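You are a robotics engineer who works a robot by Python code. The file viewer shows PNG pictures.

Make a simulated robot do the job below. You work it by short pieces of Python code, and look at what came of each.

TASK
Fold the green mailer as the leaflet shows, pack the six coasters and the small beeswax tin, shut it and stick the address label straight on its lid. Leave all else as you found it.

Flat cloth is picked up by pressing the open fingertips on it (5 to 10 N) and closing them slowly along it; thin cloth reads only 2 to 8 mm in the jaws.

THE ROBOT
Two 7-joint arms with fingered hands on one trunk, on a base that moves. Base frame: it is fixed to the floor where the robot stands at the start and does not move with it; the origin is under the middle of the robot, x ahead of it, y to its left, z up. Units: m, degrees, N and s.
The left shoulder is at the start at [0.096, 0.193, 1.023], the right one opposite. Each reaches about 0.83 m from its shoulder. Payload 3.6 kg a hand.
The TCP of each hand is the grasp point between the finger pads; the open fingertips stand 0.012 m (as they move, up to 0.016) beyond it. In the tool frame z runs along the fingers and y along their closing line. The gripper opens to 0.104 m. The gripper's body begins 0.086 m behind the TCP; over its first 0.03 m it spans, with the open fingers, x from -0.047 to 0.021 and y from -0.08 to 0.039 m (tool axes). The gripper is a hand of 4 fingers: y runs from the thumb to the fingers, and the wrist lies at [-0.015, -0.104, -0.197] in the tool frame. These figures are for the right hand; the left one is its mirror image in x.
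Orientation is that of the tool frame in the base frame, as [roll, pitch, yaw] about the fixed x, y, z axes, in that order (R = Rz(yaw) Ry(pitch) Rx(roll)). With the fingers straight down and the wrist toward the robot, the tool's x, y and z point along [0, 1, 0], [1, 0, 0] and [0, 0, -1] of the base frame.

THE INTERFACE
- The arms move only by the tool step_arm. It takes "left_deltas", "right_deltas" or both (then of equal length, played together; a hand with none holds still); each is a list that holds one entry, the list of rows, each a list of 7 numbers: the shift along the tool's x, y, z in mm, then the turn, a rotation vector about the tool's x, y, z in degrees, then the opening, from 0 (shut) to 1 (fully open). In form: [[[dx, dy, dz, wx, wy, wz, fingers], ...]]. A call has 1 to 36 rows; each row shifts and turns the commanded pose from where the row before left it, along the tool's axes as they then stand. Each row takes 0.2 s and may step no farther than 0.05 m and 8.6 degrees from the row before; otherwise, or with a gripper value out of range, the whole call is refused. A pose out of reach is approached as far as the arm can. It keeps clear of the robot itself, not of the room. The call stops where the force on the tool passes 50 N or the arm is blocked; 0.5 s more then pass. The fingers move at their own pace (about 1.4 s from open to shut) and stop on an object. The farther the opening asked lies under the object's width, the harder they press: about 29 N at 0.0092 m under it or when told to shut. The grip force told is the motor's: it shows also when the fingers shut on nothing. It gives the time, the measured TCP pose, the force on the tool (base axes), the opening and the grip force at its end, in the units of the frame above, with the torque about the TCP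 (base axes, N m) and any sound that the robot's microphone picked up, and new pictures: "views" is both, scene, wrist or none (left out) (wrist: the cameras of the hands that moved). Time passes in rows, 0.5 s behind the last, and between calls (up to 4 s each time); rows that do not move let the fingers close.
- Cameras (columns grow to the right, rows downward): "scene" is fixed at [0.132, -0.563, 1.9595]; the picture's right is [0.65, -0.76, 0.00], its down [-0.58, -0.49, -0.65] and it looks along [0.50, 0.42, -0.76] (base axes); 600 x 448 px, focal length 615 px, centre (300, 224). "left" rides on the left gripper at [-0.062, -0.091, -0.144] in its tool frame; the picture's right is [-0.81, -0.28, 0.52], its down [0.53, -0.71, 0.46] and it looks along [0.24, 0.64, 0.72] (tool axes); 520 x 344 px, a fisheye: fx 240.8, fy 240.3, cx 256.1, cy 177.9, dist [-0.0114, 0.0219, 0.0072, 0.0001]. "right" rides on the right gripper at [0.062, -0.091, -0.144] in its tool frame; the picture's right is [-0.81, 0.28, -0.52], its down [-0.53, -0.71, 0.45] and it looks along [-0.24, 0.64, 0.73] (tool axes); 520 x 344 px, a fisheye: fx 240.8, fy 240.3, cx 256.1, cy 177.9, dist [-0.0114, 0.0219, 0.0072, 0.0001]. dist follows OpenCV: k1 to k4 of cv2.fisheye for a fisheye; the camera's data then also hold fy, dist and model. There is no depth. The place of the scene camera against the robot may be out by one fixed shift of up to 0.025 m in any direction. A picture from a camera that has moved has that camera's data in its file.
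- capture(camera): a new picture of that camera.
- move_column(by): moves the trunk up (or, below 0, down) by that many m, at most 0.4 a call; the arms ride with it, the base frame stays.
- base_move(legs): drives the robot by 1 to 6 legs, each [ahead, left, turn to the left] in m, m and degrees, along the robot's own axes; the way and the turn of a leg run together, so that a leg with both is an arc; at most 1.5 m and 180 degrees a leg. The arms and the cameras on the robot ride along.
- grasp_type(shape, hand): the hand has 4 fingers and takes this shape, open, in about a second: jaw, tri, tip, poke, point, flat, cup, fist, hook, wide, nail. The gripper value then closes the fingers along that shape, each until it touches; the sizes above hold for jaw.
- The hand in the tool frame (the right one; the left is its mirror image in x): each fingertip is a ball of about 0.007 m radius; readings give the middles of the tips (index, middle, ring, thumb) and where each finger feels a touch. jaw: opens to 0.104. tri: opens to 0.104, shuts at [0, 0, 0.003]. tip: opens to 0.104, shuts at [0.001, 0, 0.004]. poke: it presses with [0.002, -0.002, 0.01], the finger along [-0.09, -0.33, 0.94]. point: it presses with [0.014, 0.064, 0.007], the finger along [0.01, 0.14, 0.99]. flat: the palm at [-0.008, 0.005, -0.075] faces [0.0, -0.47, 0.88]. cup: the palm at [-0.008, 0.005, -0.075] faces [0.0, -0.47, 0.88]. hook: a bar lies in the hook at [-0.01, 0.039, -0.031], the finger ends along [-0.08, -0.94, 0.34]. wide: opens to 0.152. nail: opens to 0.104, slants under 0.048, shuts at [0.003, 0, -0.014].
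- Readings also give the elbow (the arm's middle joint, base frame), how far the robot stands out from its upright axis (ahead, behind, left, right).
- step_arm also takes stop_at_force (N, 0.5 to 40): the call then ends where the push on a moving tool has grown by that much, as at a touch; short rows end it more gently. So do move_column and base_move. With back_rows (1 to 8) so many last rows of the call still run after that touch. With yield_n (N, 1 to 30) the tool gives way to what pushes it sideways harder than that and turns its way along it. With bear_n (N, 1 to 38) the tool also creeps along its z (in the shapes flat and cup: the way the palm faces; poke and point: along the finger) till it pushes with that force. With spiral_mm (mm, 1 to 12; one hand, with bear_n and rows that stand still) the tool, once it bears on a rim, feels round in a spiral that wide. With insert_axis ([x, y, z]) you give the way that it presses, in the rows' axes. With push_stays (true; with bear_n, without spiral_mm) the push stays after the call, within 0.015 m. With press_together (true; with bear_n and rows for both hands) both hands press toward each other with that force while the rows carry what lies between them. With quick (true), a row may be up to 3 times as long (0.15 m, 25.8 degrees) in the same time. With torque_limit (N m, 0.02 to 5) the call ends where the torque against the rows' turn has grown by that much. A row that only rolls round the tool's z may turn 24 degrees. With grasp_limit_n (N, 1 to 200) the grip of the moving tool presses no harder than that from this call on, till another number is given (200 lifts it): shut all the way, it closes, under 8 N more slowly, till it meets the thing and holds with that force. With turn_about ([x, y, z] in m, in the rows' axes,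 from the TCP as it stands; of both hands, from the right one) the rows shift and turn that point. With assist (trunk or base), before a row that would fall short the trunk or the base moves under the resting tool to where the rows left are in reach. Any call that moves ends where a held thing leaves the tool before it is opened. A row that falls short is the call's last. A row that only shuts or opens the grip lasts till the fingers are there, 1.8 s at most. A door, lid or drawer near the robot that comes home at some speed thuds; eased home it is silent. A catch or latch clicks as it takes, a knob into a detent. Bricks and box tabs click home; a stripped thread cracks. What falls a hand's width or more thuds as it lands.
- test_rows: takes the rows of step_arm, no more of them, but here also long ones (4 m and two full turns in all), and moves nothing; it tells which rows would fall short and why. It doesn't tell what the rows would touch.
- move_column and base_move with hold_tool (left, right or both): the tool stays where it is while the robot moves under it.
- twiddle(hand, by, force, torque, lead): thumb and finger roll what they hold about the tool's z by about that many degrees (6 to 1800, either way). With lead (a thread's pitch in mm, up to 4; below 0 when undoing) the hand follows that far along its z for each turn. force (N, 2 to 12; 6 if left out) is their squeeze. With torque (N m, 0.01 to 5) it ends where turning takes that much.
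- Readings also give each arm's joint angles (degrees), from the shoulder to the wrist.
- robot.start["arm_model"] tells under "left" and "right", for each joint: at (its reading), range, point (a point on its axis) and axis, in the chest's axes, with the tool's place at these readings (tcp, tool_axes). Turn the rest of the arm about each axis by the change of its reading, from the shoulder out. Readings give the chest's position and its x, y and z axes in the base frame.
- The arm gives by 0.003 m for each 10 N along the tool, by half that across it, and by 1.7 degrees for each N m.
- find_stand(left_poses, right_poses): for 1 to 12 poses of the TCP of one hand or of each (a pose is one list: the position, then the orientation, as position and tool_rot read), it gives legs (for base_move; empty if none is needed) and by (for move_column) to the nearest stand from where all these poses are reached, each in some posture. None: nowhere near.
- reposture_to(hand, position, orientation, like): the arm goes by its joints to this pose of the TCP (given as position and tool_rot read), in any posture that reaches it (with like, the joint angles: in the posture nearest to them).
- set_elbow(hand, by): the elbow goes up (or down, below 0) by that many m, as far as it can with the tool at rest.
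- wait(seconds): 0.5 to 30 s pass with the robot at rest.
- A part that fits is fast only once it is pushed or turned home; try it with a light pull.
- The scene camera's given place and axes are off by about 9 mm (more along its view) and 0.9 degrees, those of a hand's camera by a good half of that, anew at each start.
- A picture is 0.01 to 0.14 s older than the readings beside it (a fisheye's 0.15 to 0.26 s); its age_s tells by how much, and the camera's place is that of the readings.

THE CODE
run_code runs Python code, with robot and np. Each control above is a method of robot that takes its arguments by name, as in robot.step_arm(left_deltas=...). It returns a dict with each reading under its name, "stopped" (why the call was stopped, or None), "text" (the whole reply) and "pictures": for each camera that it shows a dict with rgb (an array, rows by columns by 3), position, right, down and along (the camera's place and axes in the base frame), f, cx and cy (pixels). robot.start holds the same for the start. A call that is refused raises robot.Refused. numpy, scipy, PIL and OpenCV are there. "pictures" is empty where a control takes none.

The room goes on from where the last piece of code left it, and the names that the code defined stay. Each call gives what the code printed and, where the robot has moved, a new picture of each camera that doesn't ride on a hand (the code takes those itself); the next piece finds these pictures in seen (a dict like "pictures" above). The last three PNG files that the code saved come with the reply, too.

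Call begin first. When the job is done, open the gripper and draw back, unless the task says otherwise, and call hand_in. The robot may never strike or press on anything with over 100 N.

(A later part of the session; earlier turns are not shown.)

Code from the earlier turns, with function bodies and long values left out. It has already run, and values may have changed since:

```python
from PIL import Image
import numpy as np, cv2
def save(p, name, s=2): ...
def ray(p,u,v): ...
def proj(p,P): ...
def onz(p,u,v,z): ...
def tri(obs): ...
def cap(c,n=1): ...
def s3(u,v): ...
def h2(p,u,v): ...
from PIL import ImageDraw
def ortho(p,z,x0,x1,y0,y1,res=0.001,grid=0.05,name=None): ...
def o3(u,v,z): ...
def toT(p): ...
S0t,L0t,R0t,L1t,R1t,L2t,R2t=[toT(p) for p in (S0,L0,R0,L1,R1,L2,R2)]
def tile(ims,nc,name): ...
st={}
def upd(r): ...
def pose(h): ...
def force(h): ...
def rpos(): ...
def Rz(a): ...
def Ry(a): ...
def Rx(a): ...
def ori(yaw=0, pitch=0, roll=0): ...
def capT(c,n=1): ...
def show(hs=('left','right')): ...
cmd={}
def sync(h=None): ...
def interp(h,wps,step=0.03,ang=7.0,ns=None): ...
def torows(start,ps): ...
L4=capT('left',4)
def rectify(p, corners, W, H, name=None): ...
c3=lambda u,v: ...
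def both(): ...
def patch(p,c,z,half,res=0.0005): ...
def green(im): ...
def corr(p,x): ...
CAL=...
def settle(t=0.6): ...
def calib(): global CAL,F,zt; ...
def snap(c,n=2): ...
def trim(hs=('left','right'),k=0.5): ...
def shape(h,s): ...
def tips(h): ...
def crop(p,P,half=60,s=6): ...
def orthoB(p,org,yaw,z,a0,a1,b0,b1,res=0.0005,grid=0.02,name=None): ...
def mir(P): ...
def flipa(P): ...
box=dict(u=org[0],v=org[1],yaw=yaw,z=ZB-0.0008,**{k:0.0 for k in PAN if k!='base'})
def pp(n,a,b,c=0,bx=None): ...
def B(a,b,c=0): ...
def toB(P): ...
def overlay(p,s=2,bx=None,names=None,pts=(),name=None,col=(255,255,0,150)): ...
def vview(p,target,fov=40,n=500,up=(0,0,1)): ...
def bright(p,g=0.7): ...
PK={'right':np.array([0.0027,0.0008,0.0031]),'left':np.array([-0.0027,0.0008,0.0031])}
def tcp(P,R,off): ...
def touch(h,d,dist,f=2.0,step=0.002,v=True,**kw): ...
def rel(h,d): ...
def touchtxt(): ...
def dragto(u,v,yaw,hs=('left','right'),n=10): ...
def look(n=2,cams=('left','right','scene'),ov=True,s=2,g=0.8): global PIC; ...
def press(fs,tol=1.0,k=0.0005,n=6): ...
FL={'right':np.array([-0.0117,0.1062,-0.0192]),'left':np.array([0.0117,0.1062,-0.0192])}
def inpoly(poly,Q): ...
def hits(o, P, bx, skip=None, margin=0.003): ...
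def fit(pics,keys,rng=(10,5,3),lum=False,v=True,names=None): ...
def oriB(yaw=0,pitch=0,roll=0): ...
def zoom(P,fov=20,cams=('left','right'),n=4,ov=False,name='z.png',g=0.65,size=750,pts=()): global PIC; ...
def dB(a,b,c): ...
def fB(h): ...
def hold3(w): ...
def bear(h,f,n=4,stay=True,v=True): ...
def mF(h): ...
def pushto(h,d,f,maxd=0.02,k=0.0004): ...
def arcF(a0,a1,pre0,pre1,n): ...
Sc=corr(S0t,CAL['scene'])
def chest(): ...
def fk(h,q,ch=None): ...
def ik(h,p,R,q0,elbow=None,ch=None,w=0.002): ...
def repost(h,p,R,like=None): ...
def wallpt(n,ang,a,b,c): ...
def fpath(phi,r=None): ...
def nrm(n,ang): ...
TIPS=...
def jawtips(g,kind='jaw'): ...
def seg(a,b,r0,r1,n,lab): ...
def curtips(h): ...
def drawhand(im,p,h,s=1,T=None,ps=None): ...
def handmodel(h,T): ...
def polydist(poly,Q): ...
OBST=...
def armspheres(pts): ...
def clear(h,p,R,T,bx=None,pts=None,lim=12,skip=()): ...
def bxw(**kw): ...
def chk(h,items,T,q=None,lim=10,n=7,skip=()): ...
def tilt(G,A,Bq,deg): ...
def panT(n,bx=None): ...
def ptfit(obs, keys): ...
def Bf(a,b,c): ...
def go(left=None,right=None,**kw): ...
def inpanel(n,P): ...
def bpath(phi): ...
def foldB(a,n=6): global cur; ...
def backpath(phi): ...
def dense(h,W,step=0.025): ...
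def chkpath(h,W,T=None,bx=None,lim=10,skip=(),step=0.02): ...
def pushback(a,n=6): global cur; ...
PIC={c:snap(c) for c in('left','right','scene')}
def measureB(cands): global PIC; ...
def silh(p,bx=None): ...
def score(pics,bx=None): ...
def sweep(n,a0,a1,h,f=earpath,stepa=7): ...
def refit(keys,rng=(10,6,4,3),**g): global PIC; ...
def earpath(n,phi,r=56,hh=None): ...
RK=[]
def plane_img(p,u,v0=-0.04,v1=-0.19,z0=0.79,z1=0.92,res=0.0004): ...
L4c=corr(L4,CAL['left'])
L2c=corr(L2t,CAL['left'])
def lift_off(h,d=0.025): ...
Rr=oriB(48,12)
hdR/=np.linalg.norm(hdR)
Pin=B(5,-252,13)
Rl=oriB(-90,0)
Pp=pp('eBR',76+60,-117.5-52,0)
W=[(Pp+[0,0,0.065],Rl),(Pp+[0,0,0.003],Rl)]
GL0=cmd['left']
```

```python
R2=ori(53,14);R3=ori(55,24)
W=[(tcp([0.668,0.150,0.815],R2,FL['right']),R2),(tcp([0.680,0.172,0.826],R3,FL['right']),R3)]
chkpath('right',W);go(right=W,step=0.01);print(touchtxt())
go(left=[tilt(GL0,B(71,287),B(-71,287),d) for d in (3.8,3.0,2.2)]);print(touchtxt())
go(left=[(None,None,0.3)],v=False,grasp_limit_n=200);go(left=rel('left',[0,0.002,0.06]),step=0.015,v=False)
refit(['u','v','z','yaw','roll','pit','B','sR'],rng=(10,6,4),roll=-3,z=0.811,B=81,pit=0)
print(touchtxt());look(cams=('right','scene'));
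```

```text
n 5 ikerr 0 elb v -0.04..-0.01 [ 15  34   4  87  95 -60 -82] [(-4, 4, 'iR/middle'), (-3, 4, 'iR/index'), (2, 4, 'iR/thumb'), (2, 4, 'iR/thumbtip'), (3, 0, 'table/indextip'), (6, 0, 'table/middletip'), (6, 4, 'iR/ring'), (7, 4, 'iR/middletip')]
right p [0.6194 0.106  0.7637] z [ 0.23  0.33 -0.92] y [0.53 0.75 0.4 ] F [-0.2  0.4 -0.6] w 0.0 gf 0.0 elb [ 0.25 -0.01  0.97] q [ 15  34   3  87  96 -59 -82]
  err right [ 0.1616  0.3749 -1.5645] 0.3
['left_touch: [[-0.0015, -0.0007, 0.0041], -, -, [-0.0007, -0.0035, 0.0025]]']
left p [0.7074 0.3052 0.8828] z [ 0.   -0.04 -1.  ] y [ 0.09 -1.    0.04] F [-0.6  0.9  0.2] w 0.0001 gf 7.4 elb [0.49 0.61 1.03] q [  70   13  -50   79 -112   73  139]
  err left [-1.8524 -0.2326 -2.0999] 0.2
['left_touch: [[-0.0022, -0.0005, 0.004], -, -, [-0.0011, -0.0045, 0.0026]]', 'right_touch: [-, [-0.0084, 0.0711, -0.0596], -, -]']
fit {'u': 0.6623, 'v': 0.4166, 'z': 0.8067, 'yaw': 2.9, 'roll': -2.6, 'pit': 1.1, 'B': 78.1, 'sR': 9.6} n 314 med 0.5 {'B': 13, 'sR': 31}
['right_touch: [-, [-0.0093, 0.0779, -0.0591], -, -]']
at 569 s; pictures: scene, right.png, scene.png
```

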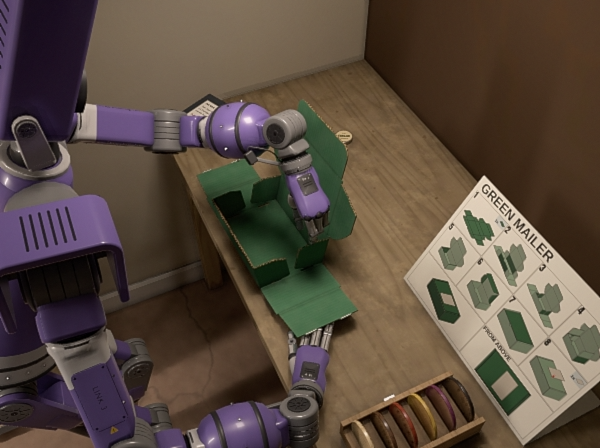

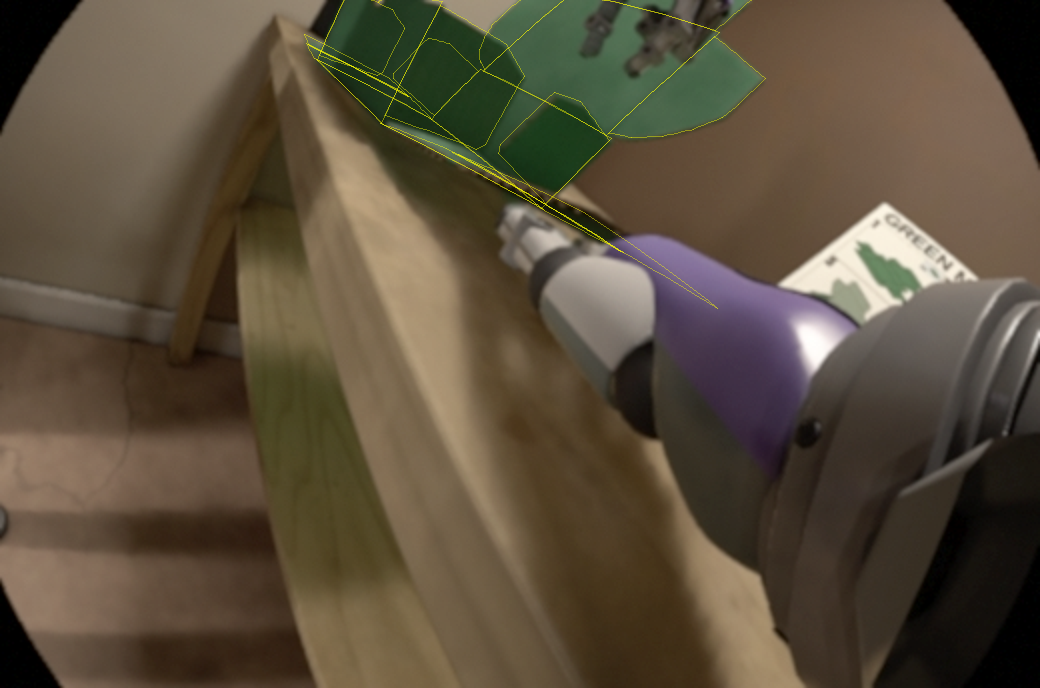

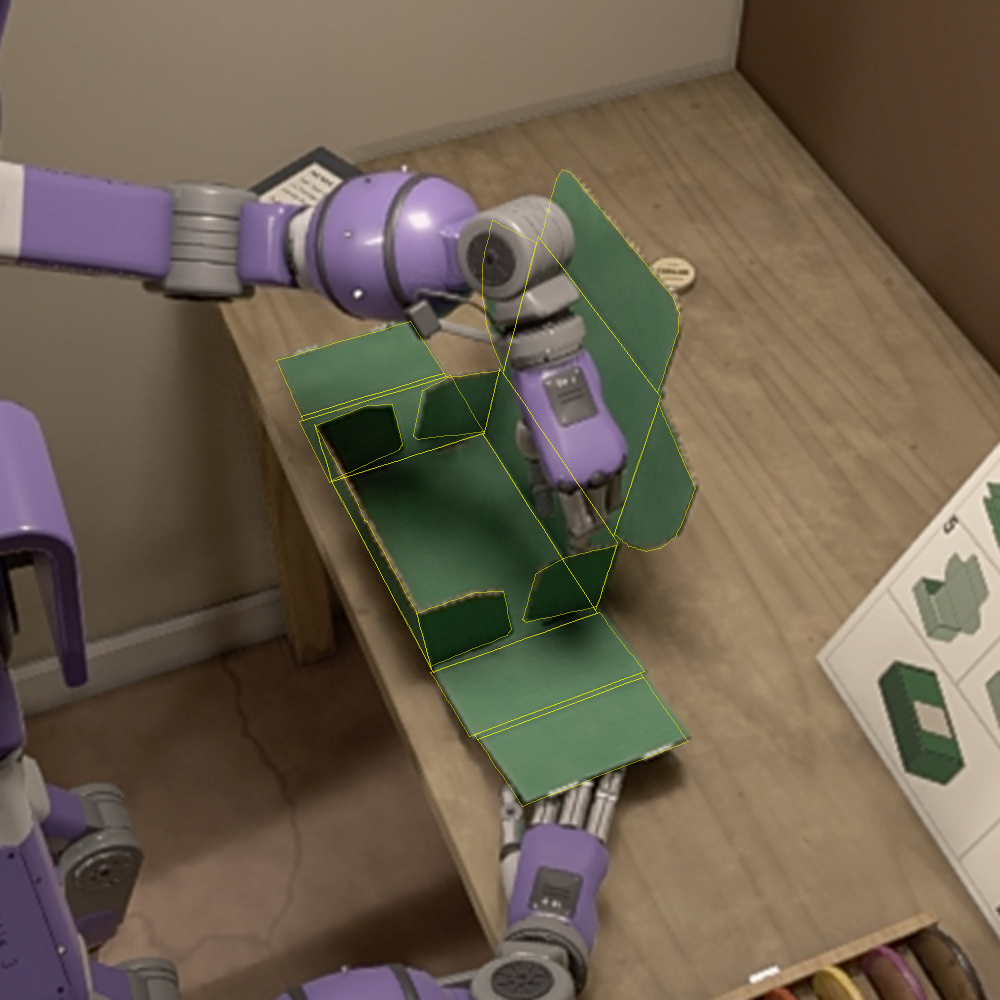

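```python
go(left=rel('left',dB(-25,60,15)),v=False);shape('left','poke')
flatbx=bxw(z=0.801,roll=0,pit=0,sL=0)
Rl=oriB(-62,0)
W=[(tcp(Bf(0,38,125),Rl,PK['left']),Rl),(tcp(Bf(0,38,16),Rl,PK['left']),Rl)]
chkpath('left',W,skip=('base','table'));go(left=W[:1]);trim(['left']);go(left=W[1:],step=0.02);bear('left',20,n=6)
refit(['u','v','yaw','B','sR','iR','F'],rng=(10,6,4),roll=0,pit=0,z=0.801,sL=0,sR=14,iR=2)
def sidepath(s,al,be,r=58,pitch=None,hdg=None):
    # s=+1 left, -1 right; al outer wall angle, be total bend of the double crease
    n='L' if s>0 else 'R';h='left' if s>0 else 'right';tot=al+be
    R=oriB(-s*(np.interp(tot,[15,100,180],[52,70,80]) if hdg is None else hdg),np.interp(tot,[15,40,100,180,215],[24,22,15,0,-8]) if pitch is None else pitch)
    bx=bxw(**{'s'+n:al,'t'+n:be/2,'i'+n:be/2})
    return tcp(pp('i'+n,0,s*(208+r),-9,bx),R,FL[h]),R,bx
AB=[(14,4,38),(25,10,48),(40,14,54),(60,16,56),(75,17,56),(90,18,56),(92,45,56),(91,70,56),(90,95,56),(88,120,56)]
chk('right',[(x,*sidepath(-1,*x)) for x in AB],TIPS['flat'],lim=10)
print(clear('left',*pose('left'),curtips('left'),sidepath(-1,91,90)[2],lim=30,skip=('base','table')))
```

```text
n 11 ikerr 0 elb v 0.68..0.74 [  49   37  -41  103 -123   63  159] []
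left p [0.6598 0.455  0.9287] z [-0.01 -0.   -1.  ] y [ 0.52 -0.86 -0.  ] F [-0.1  0.7 -0.1] w 0.0 gf 0.0 elb [0.42 0.74 1.03] q [  58   40  -38  114 -118   76  170]
  err left [-2.4086 -1.6002 -0.4   ] 0.4
left p [0.6622 0.4555 0.8196] z [-0. -0. -1.] y [ 0.51 -0.86 -0.  ] F [-0.5  0.2 -0.1] w 0.0 gf 0.0 elb [0.39 0.73 1.  ] q [  49   37  -42  102 -123   62  160]
bear left [-1.7 -4.3 19.4] None [ 2.2 39.8  6.6]
fit {'u': 0.6638, 'v': 0.4164, 'yaw': 3.1, 'B': 78.1, 'sR': 16.4, 'iR': 2.3, 'F': 81.9} n 320 med 0.53 {'B': 11, 'sR': 19, 'iR': 24, 'F': 57}
(14, 4, 38) ikerr 0 [ 15  35   3  87  96 -60 -82] elb [ 0.25 -0.01  0.97] iR/index:-4 iR/indextip:-1 iR/middle:-1 iR/thumbtip:0 iR/middletip:1 iR/thumb:3 iR/ring:6
(25, 10, 48) ikerr 0 [ 17  39   3  91  96 -64 -77] elb [ 0.26 -0.03  0.98] iR/indextip:-2 iR/index:-1 iR/middletip:1 iR/middle:3 iR/thumbtip:6
(40, 14, 54) ikerr 0 [ 20  43   1  97  95 -67 -69] elb [ 0.27 -0.04  0.99] iR/indextip:-2 iR/middletip:1 iR/index:2 iR/middle:5
(60, 16, 56) ikerr 0 [ 26  44  -3 104  91 -70 -60] elb [ 0.3  -0.05  1.  ] iR/indextip:0 iR/middletip:1 iR/index:6 iR/middle:7
(75, 17, 56) ikerr 0 [ 31  43  -8 107  88 -72 -54] elb [ 0.32 -0.04  1.  ] iR/middletip:1 iR/indextip:2 iR/index:9 iR/middle:9
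(90, 18, 56) ikerr 0 [ 37  40 -14 109  83 -75 -49] elb [ 0.34 -0.03  1.  ] iR/middletip:1 iR/indextip:4 iR/middle:9
(92, 45, 56) ikerr 0 [ 44  37 -21 108  77 -79 -45] elb [ 0.37 -0.01  1.  ] iR/middletip:1 iR/indextip:6 iR/middle:9
(91, 70, 56) ikerr 0 [ 48  35 -26 106  73 -82 -45] elb [0.39 0.   1.  ] iR/middletip:1 iR/indextip:6 iR/middle:8 iR/ringtip:10
(90, 95, 56) ikerr 0 [ 51  33 -30 103  70 -84 -46] elb [0.4  0.01 1.  ] iR/middletip:1 iR/indextip:5 iR/ringtip:5 iR/middle:6 iR/ring:9
(88, 120, 56) ikerr 0 [ 52  33 -33 102  66 -86 -44] elb [0.41 0.01 1.  ] iR/middletip:1 iR/ringtip:1 iR/ring:2 iR/indextip:3 iR/middle:3 iR/index:6 tR/ring:8
[]
at 577 s; pictures: scene
```

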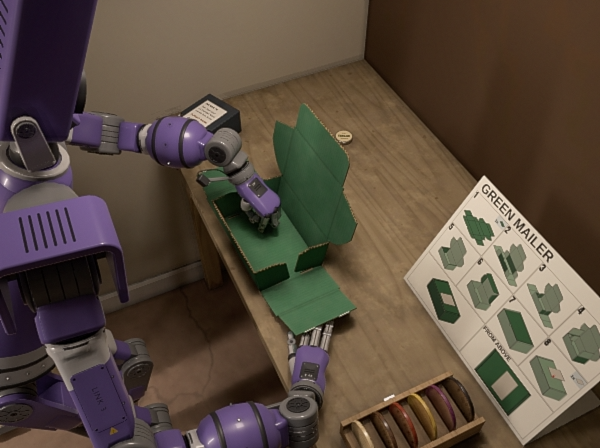

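```python
def sidego(s,A,n=3):
    h='left' if s>0 else 'right';W=[]
    for x0,x1 in zip(A[:-1],A[1:]):
        for t in np.linspace(0,1,n+1)[1:]: W.append(sidepath(s,*(np.array(x0)*(1-t)+np.array(x1)*t))[:2])
    go(**{h:hold3(W)},v=False);print(A[-1],mF(h).round(1),touchtxt())
sidego(-1,AB[:5])
refit(['sR','tR','iR'],sR=75,tR=8,iR=8)
look();
```

```text
(75, 17, 56) [-0.2 -0.8 -0.1] ['left_touch: [[-0.0055, 0.0039, 0.0101], -, -, -]', 'right_touch: [-, [-0.0071, 0.1142, -0.0186], -, -]']
fit {'sR': 76.6, 'tR': -18.7, 'iR': 29.0} n 305 med 0.6 {'sR': 30, 'tR': 2, 'iR': 12}
at 582 s; pictures: scene, left.png, right.png, scene.png
```

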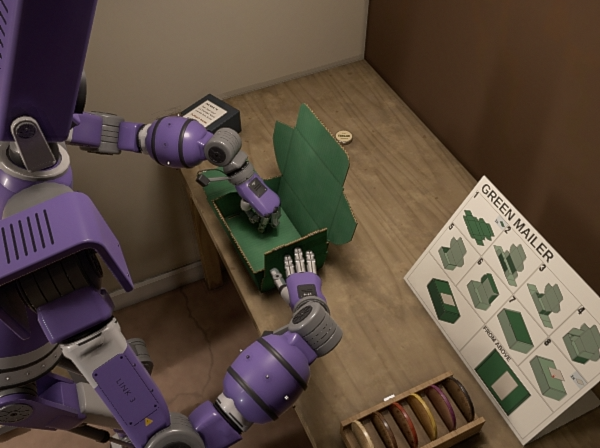

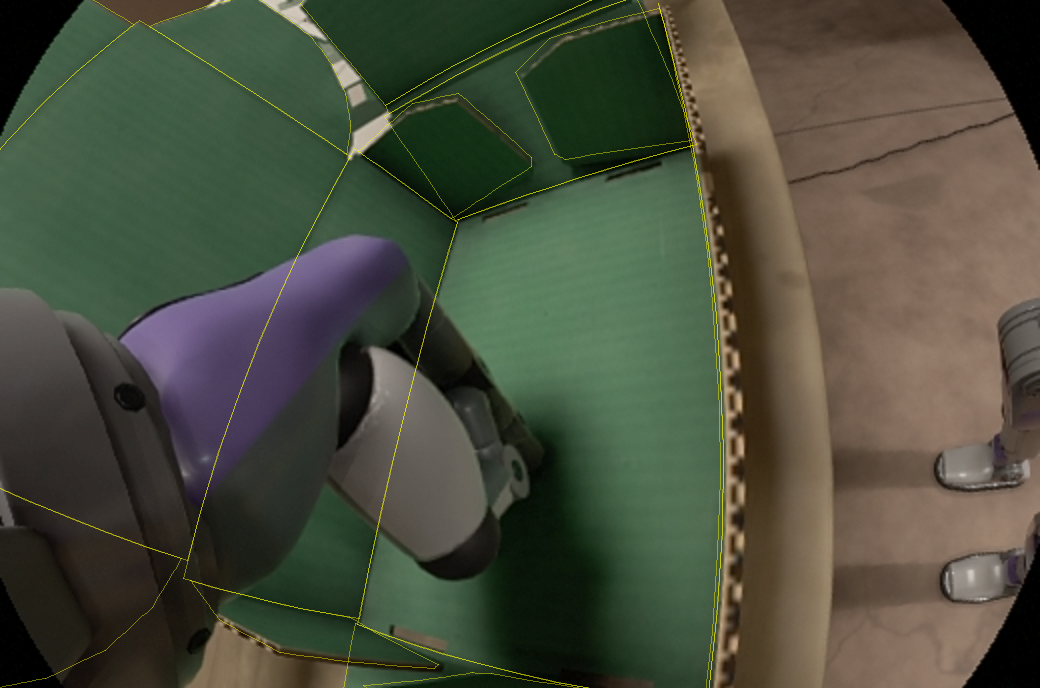

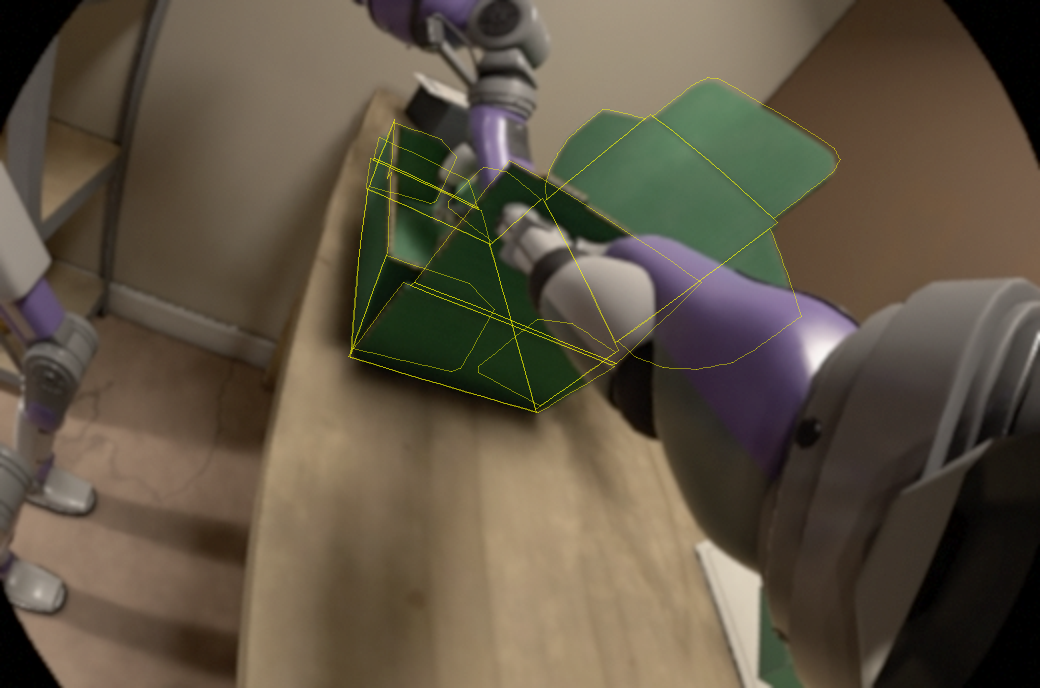

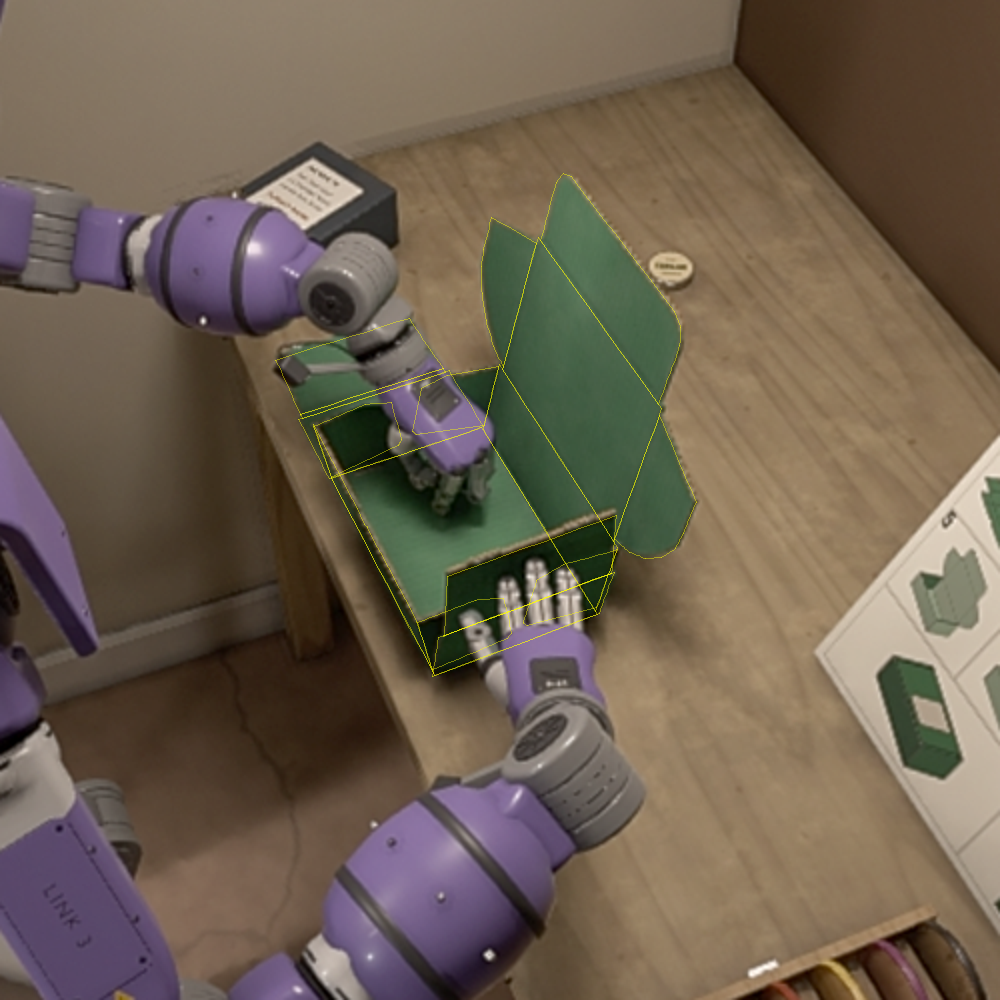

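```python
import inspect
print(box)
show()
```

```text
{'u': 0.6638391554173477, 'v': 0.41637168946581143, 'yaw': 3.1326853451750982, 'z': 0.801, 'F': 81.86866905695835, 'B': 78.06510462089835, 'lid': -0.8163749444433801, 'tuck': 0.0, 'wL': 3.0518492890893434, 'wR': 0.0, 'eBL': 87, 'eBR': 89.10267146416366, 'eFL': 88, 'eFR': 87.37732008777297, 'sL': 0, 'tL': 0.0, 'iL': 0.0, 'sR': 76.6407898801083, 'tR': -18.699556707069355, 'iR': 29.041157481148616, 'roll': 0, 'pit': 0}
left p [0.6619 0.458  0.8122] z [ 0.01 -0.01 -1.  ] y [ 0.51 -0.86  0.02] F [-1.3 -4.  19.1] w 0.0 gf 0.0 elb [0.38 0.73 1.  ] q [  48   37  -42  102 -122   60  158]
right p [0.6293 0.1783 0.8942] z [ 0.09  0.26 -0.96] y [0.3  0.91 0.28] F [-0.2 -0.4  0.4] w 0.0 gf 0.1 elb [ 0.32 -0.04  1.  ] q [ 31  44  -9 107  88 -72 -55]
at 582 s; pictures: none, as the robot has not moved
```

```python
box.update(tR=5,iR=5)
look();print(AB)
```

```text
[(14, 4, 38), (25, 10, 48), (40, 14, 54), (60, 16, 56), (75, 17, 56), (90, 18, 56), (92, 45, 56), (91, 70, 56), (90, 95, 56), (88, 120, 56)]
at 583 s; pictures: scene, left.png, right.png, scene.png
```

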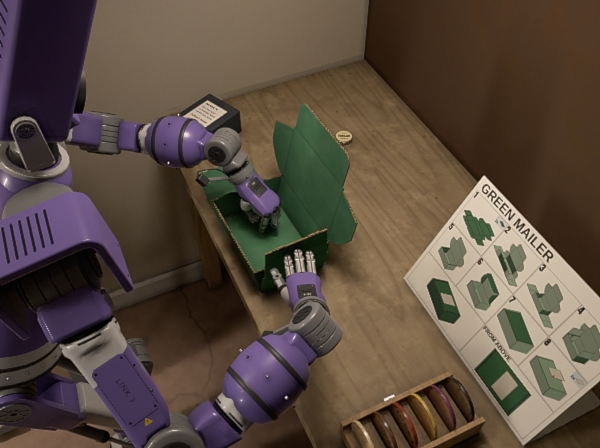

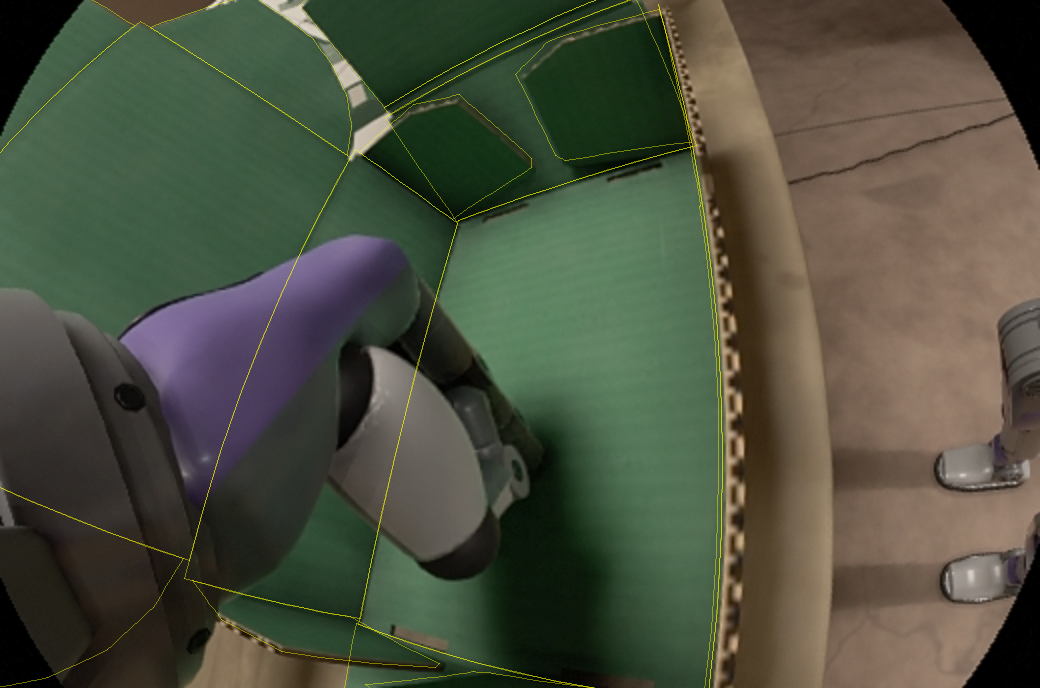

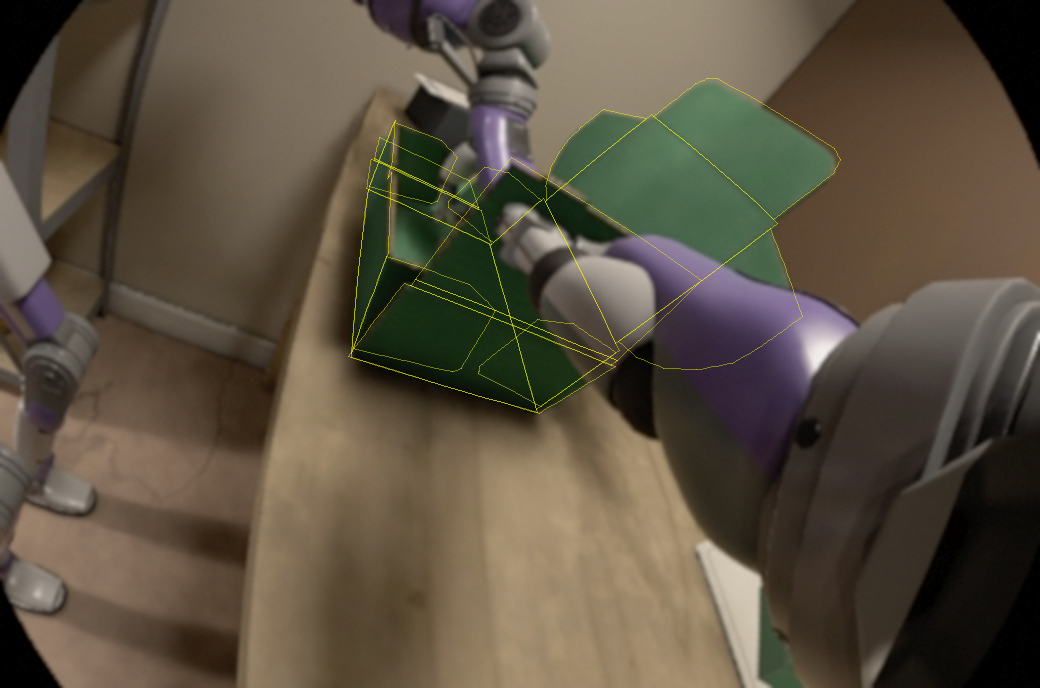

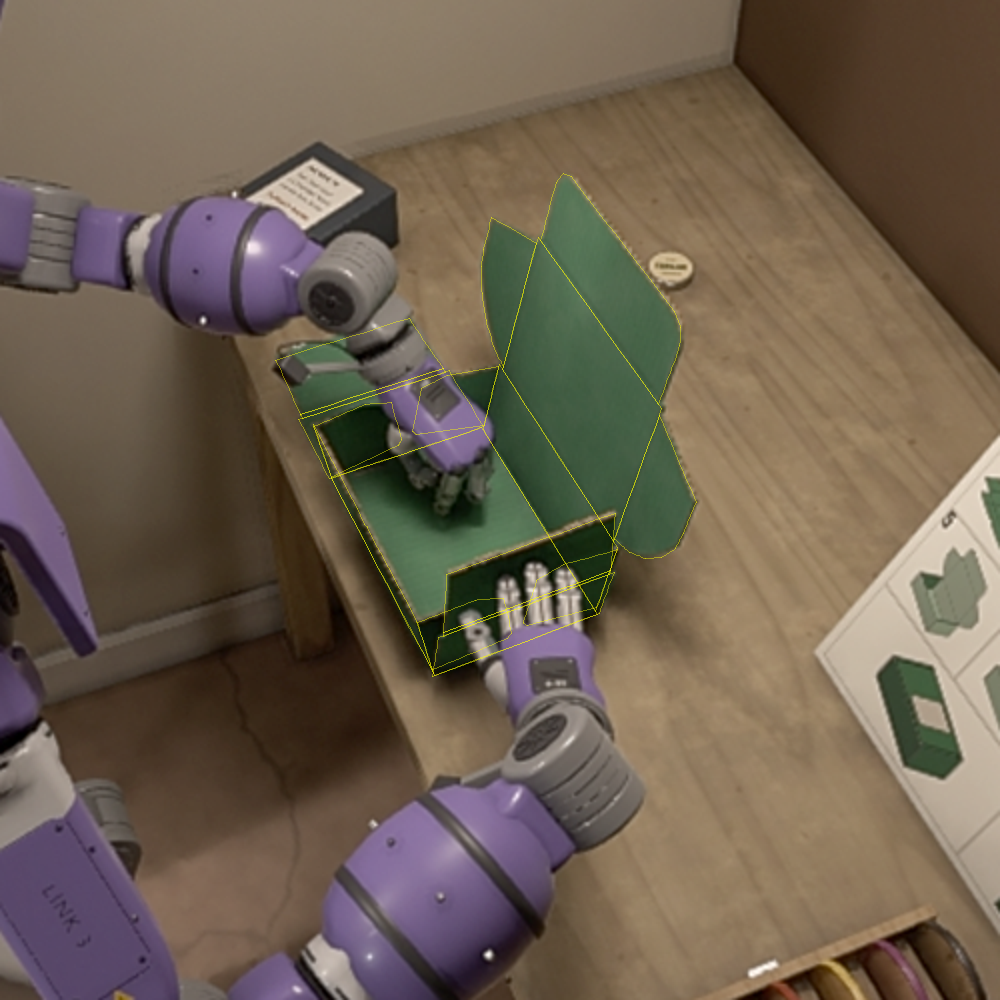

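```python
sidego(-1,AB[4:6]);sidego(-1,AB[5:7])
box.update(sR=92,tR=22,iR=22)
look();print(fB('left'))
```

```text
(90, 18, 56) [ 0.1 -0.9  0.1] ['left_touch: [[-0.0046, 0.0048, 0.0105], -, -, -]', 'right_touch: [-, [-0.0063, 0.115, -0.0203], -, -]']
(92, 45, 56) [ 0.2 -1.4  1.2] ['left_touch: [[-0.0049, 0.0038, 0.0113], -, -, -]', 'right_touch: [-, [-0.0081, 0.1137, -0.0172], -, -]']
[-1.5 -3.8 19.6]
at 587 s; pictures: scene, left.png, right.png, scene.png
```

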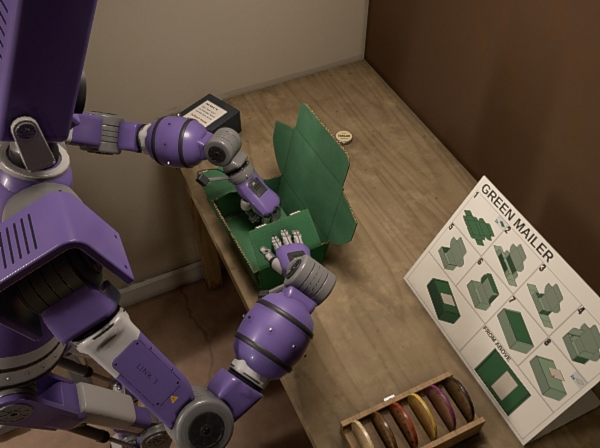

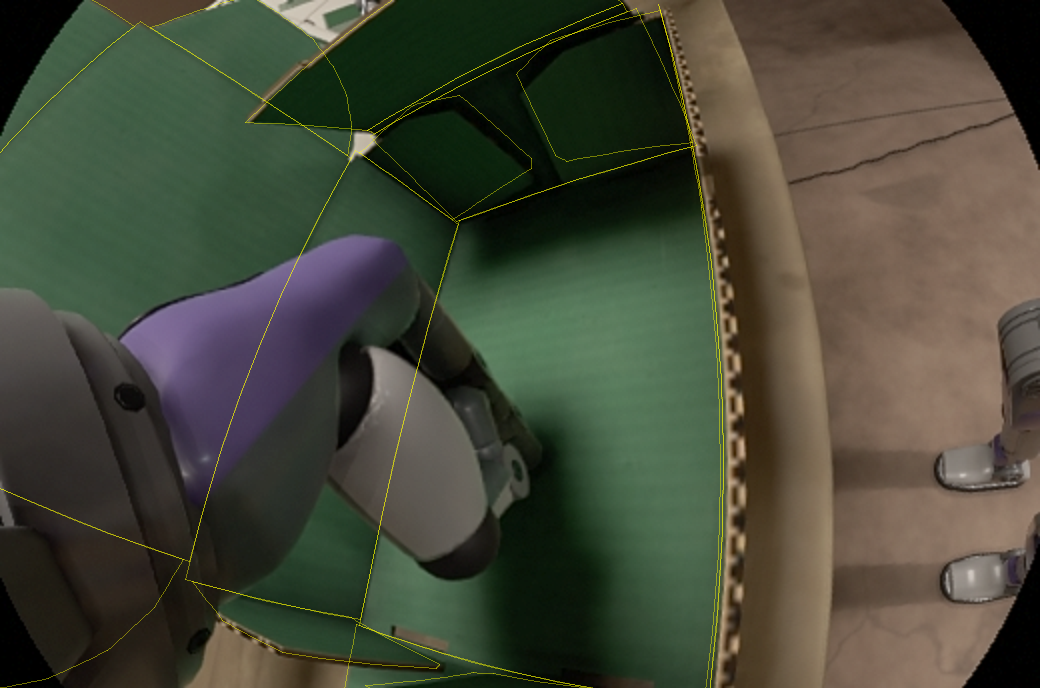

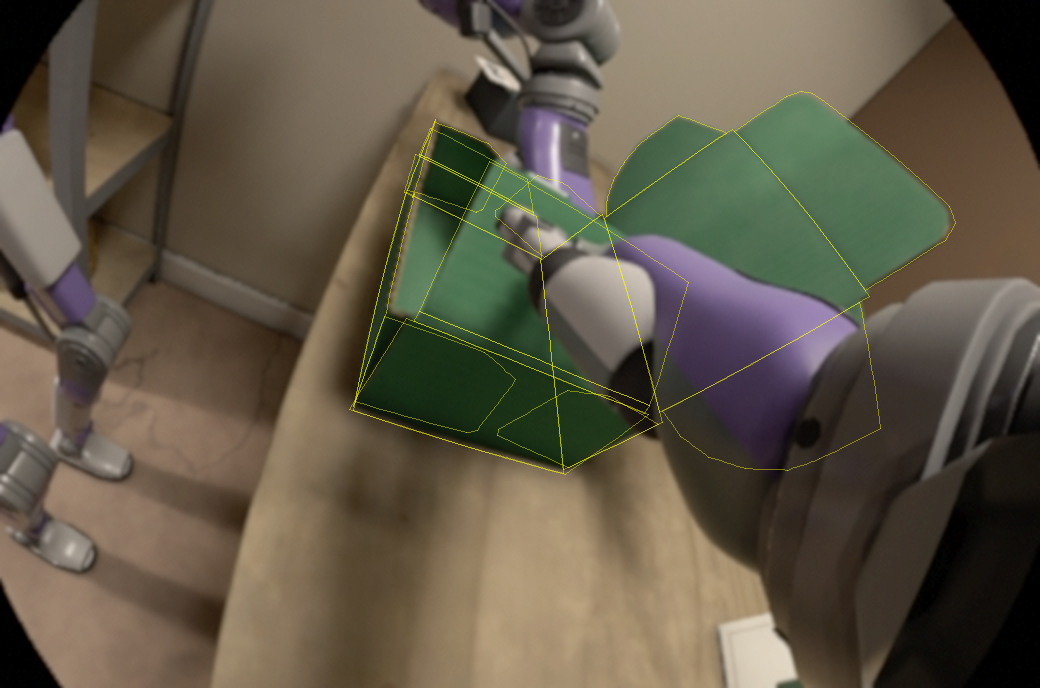

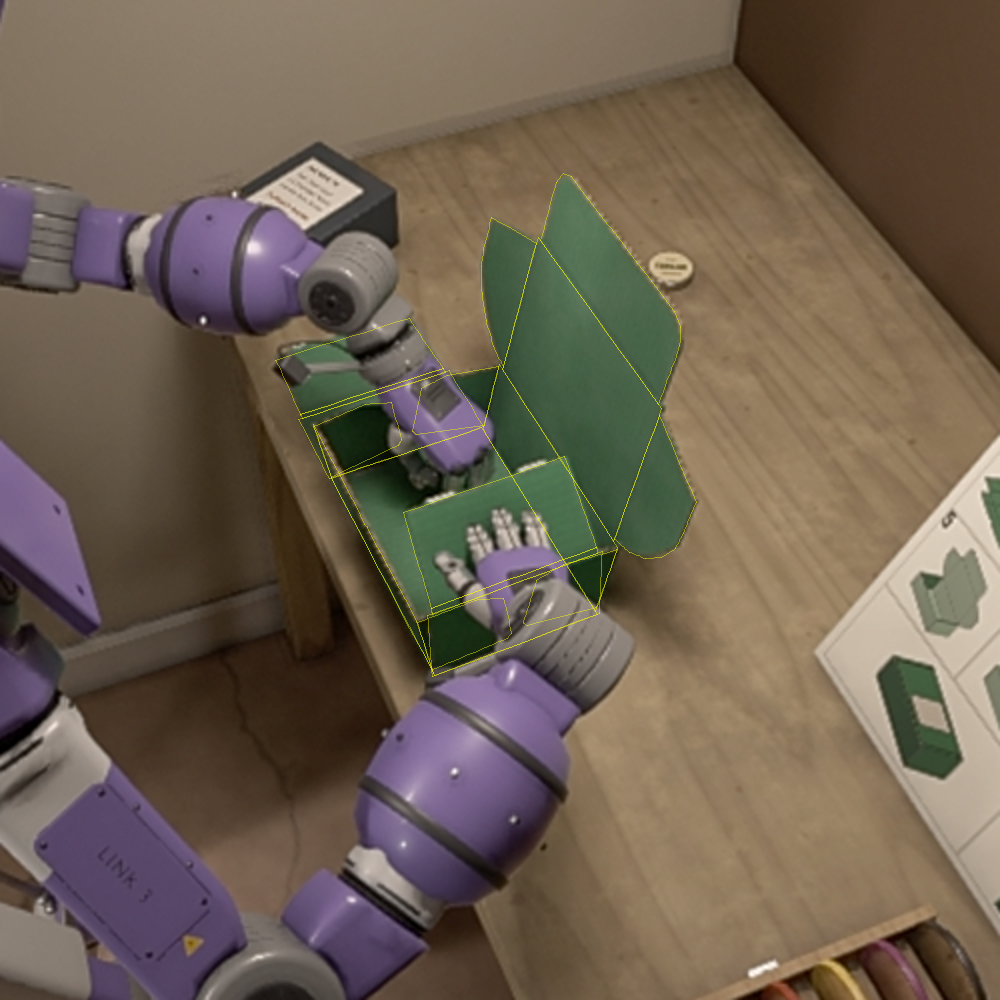

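```python
sidego(-1,AB[6:8])
box.update(sR=91,tR=35,iR=35)
look(ov=False);print(fB('left'))
p=vview(bright(PIC['left'],0.55),B(0,-115,45),60,500);overlay(p,2,names=[],name='left.png');
```

```text
(91, 70, 56) [ 0.7 -1.7  1.1] ['left_touch: [[-0.0055, 0.0027, 0.0113], -, -, -]', 'right_touch: [-, [-0.0095, 0.108, -0.0135], -, -]']
[ 1.1 -4.5 15. ]
at 590 s; pictures: scene, right.png, scene.png, left.png
```

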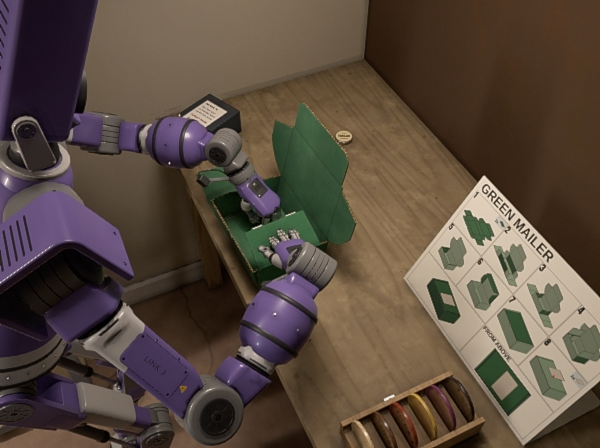

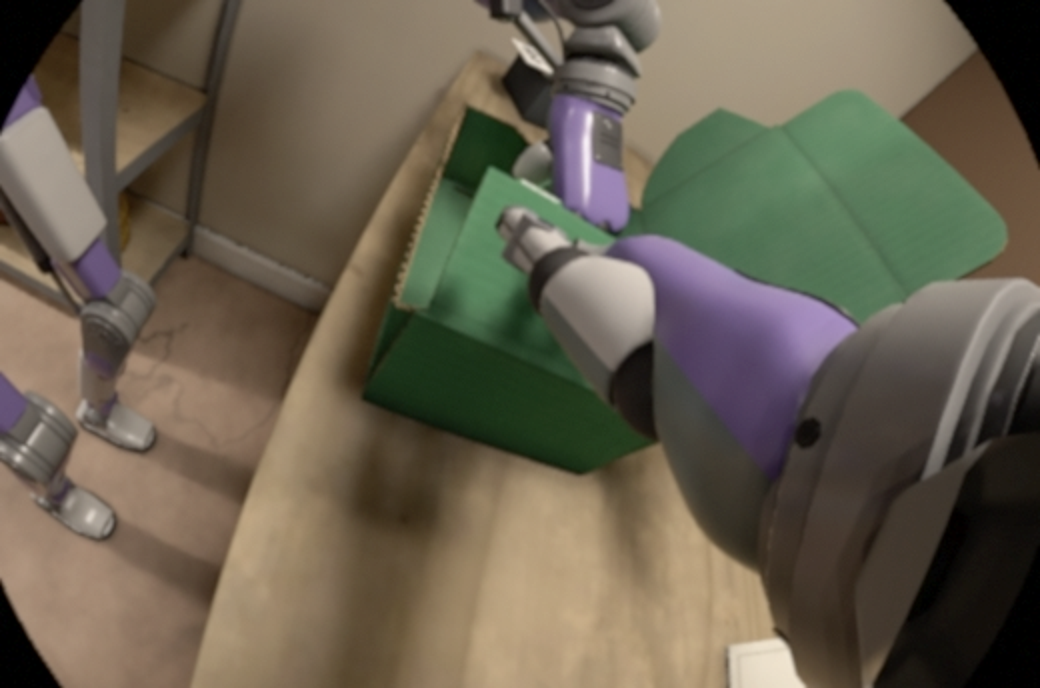

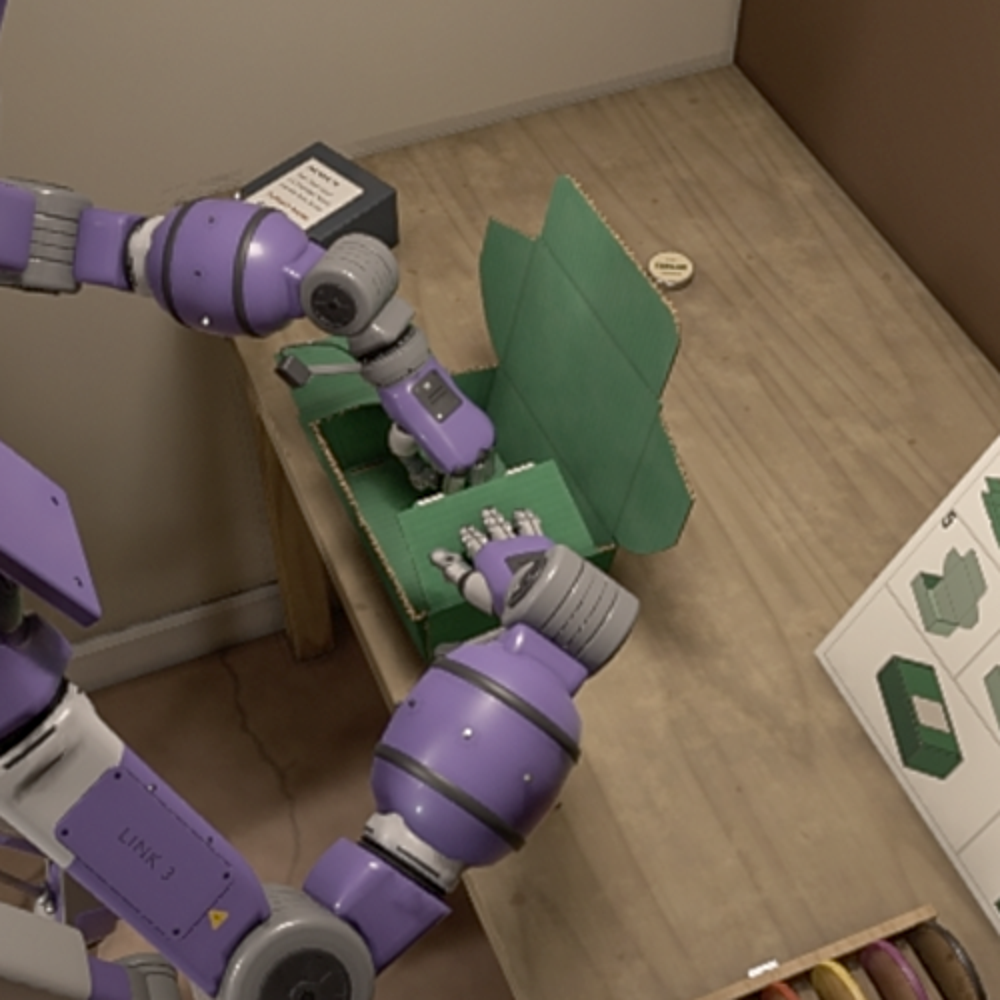

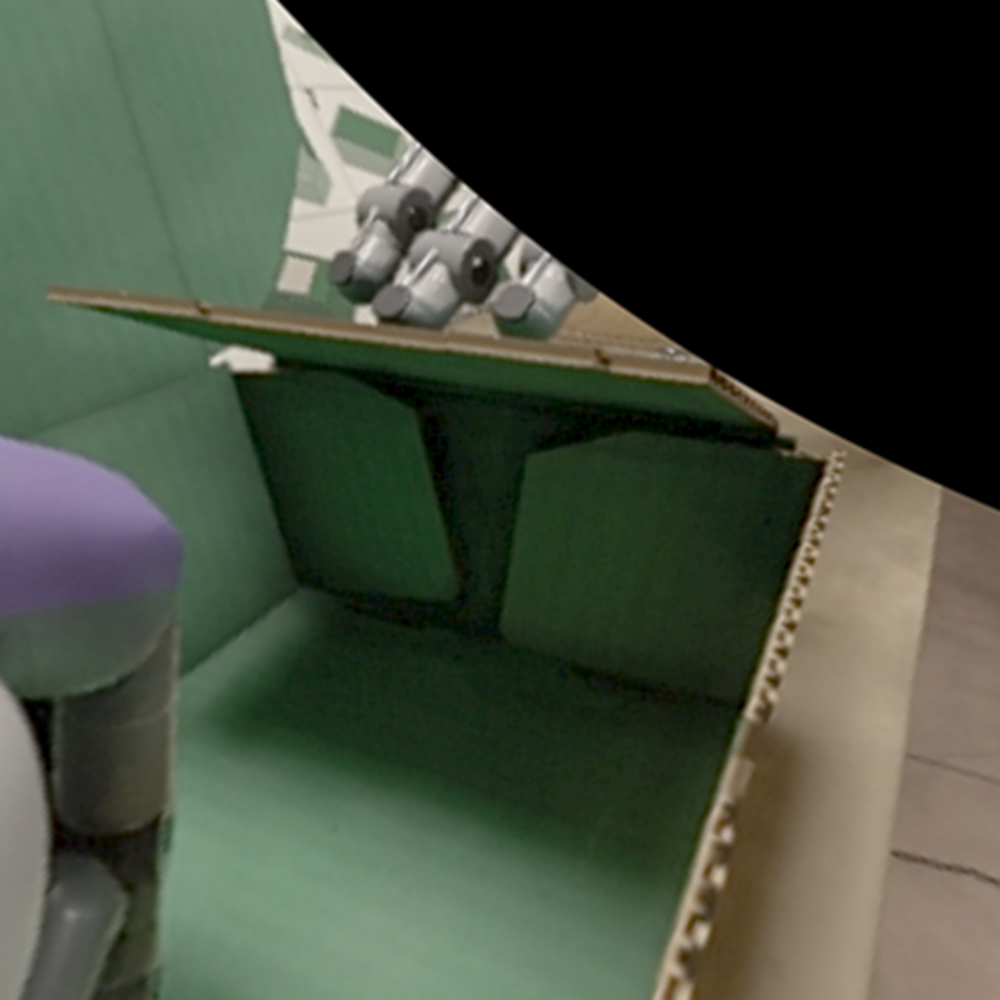

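```python
box.update(yaw=6)
refit(['u','v','yaw','B','F','sR','iR'])
for c in ('left','right'): overlay(bright(PIC[c],0.7),2,name=c+'.png')
overlay(vview(bright(PIC['scene'],0.7),B(40,0,40),34,500),2,name='scene.png');print(box)
```

```text
fit {'u': 0.6635, 'v': 0.4221, 'yaw': 2.0, 'B': 78.0, 'F': 84.2, 'sR': 93.1, 'iR': 24.2} n 271 med 0.75 {'B': 11, 'F': 47, 'sR': 14, 'iR': 33}
{'u': 0.6635176706680015, 'v': 0.42209347551288284, 'yaw': 2.049992374911358, 'z': 0.801, 'F': 84.22100253332543, 'B': 77.97575687997102, 'lid': -0.8163749444433801, 'tuck': 0.0, 'wL': 3.0518492890893434, 'wR': 0.0, 'eBL': 87, 'eBR': 89.10267146416366, 'eFL': 88, 'eFR': 87.37732008777297, 'sL': 0, 'tL': 0.0, 'iL': 0.0, 'sR': 93.06479388356303, 'tR': 35, 'iR': 24.192726332653613, 'roll': 0, 'pit': 0}
at 590 s; pictures: scene, left.png, right.png, scene.png
```

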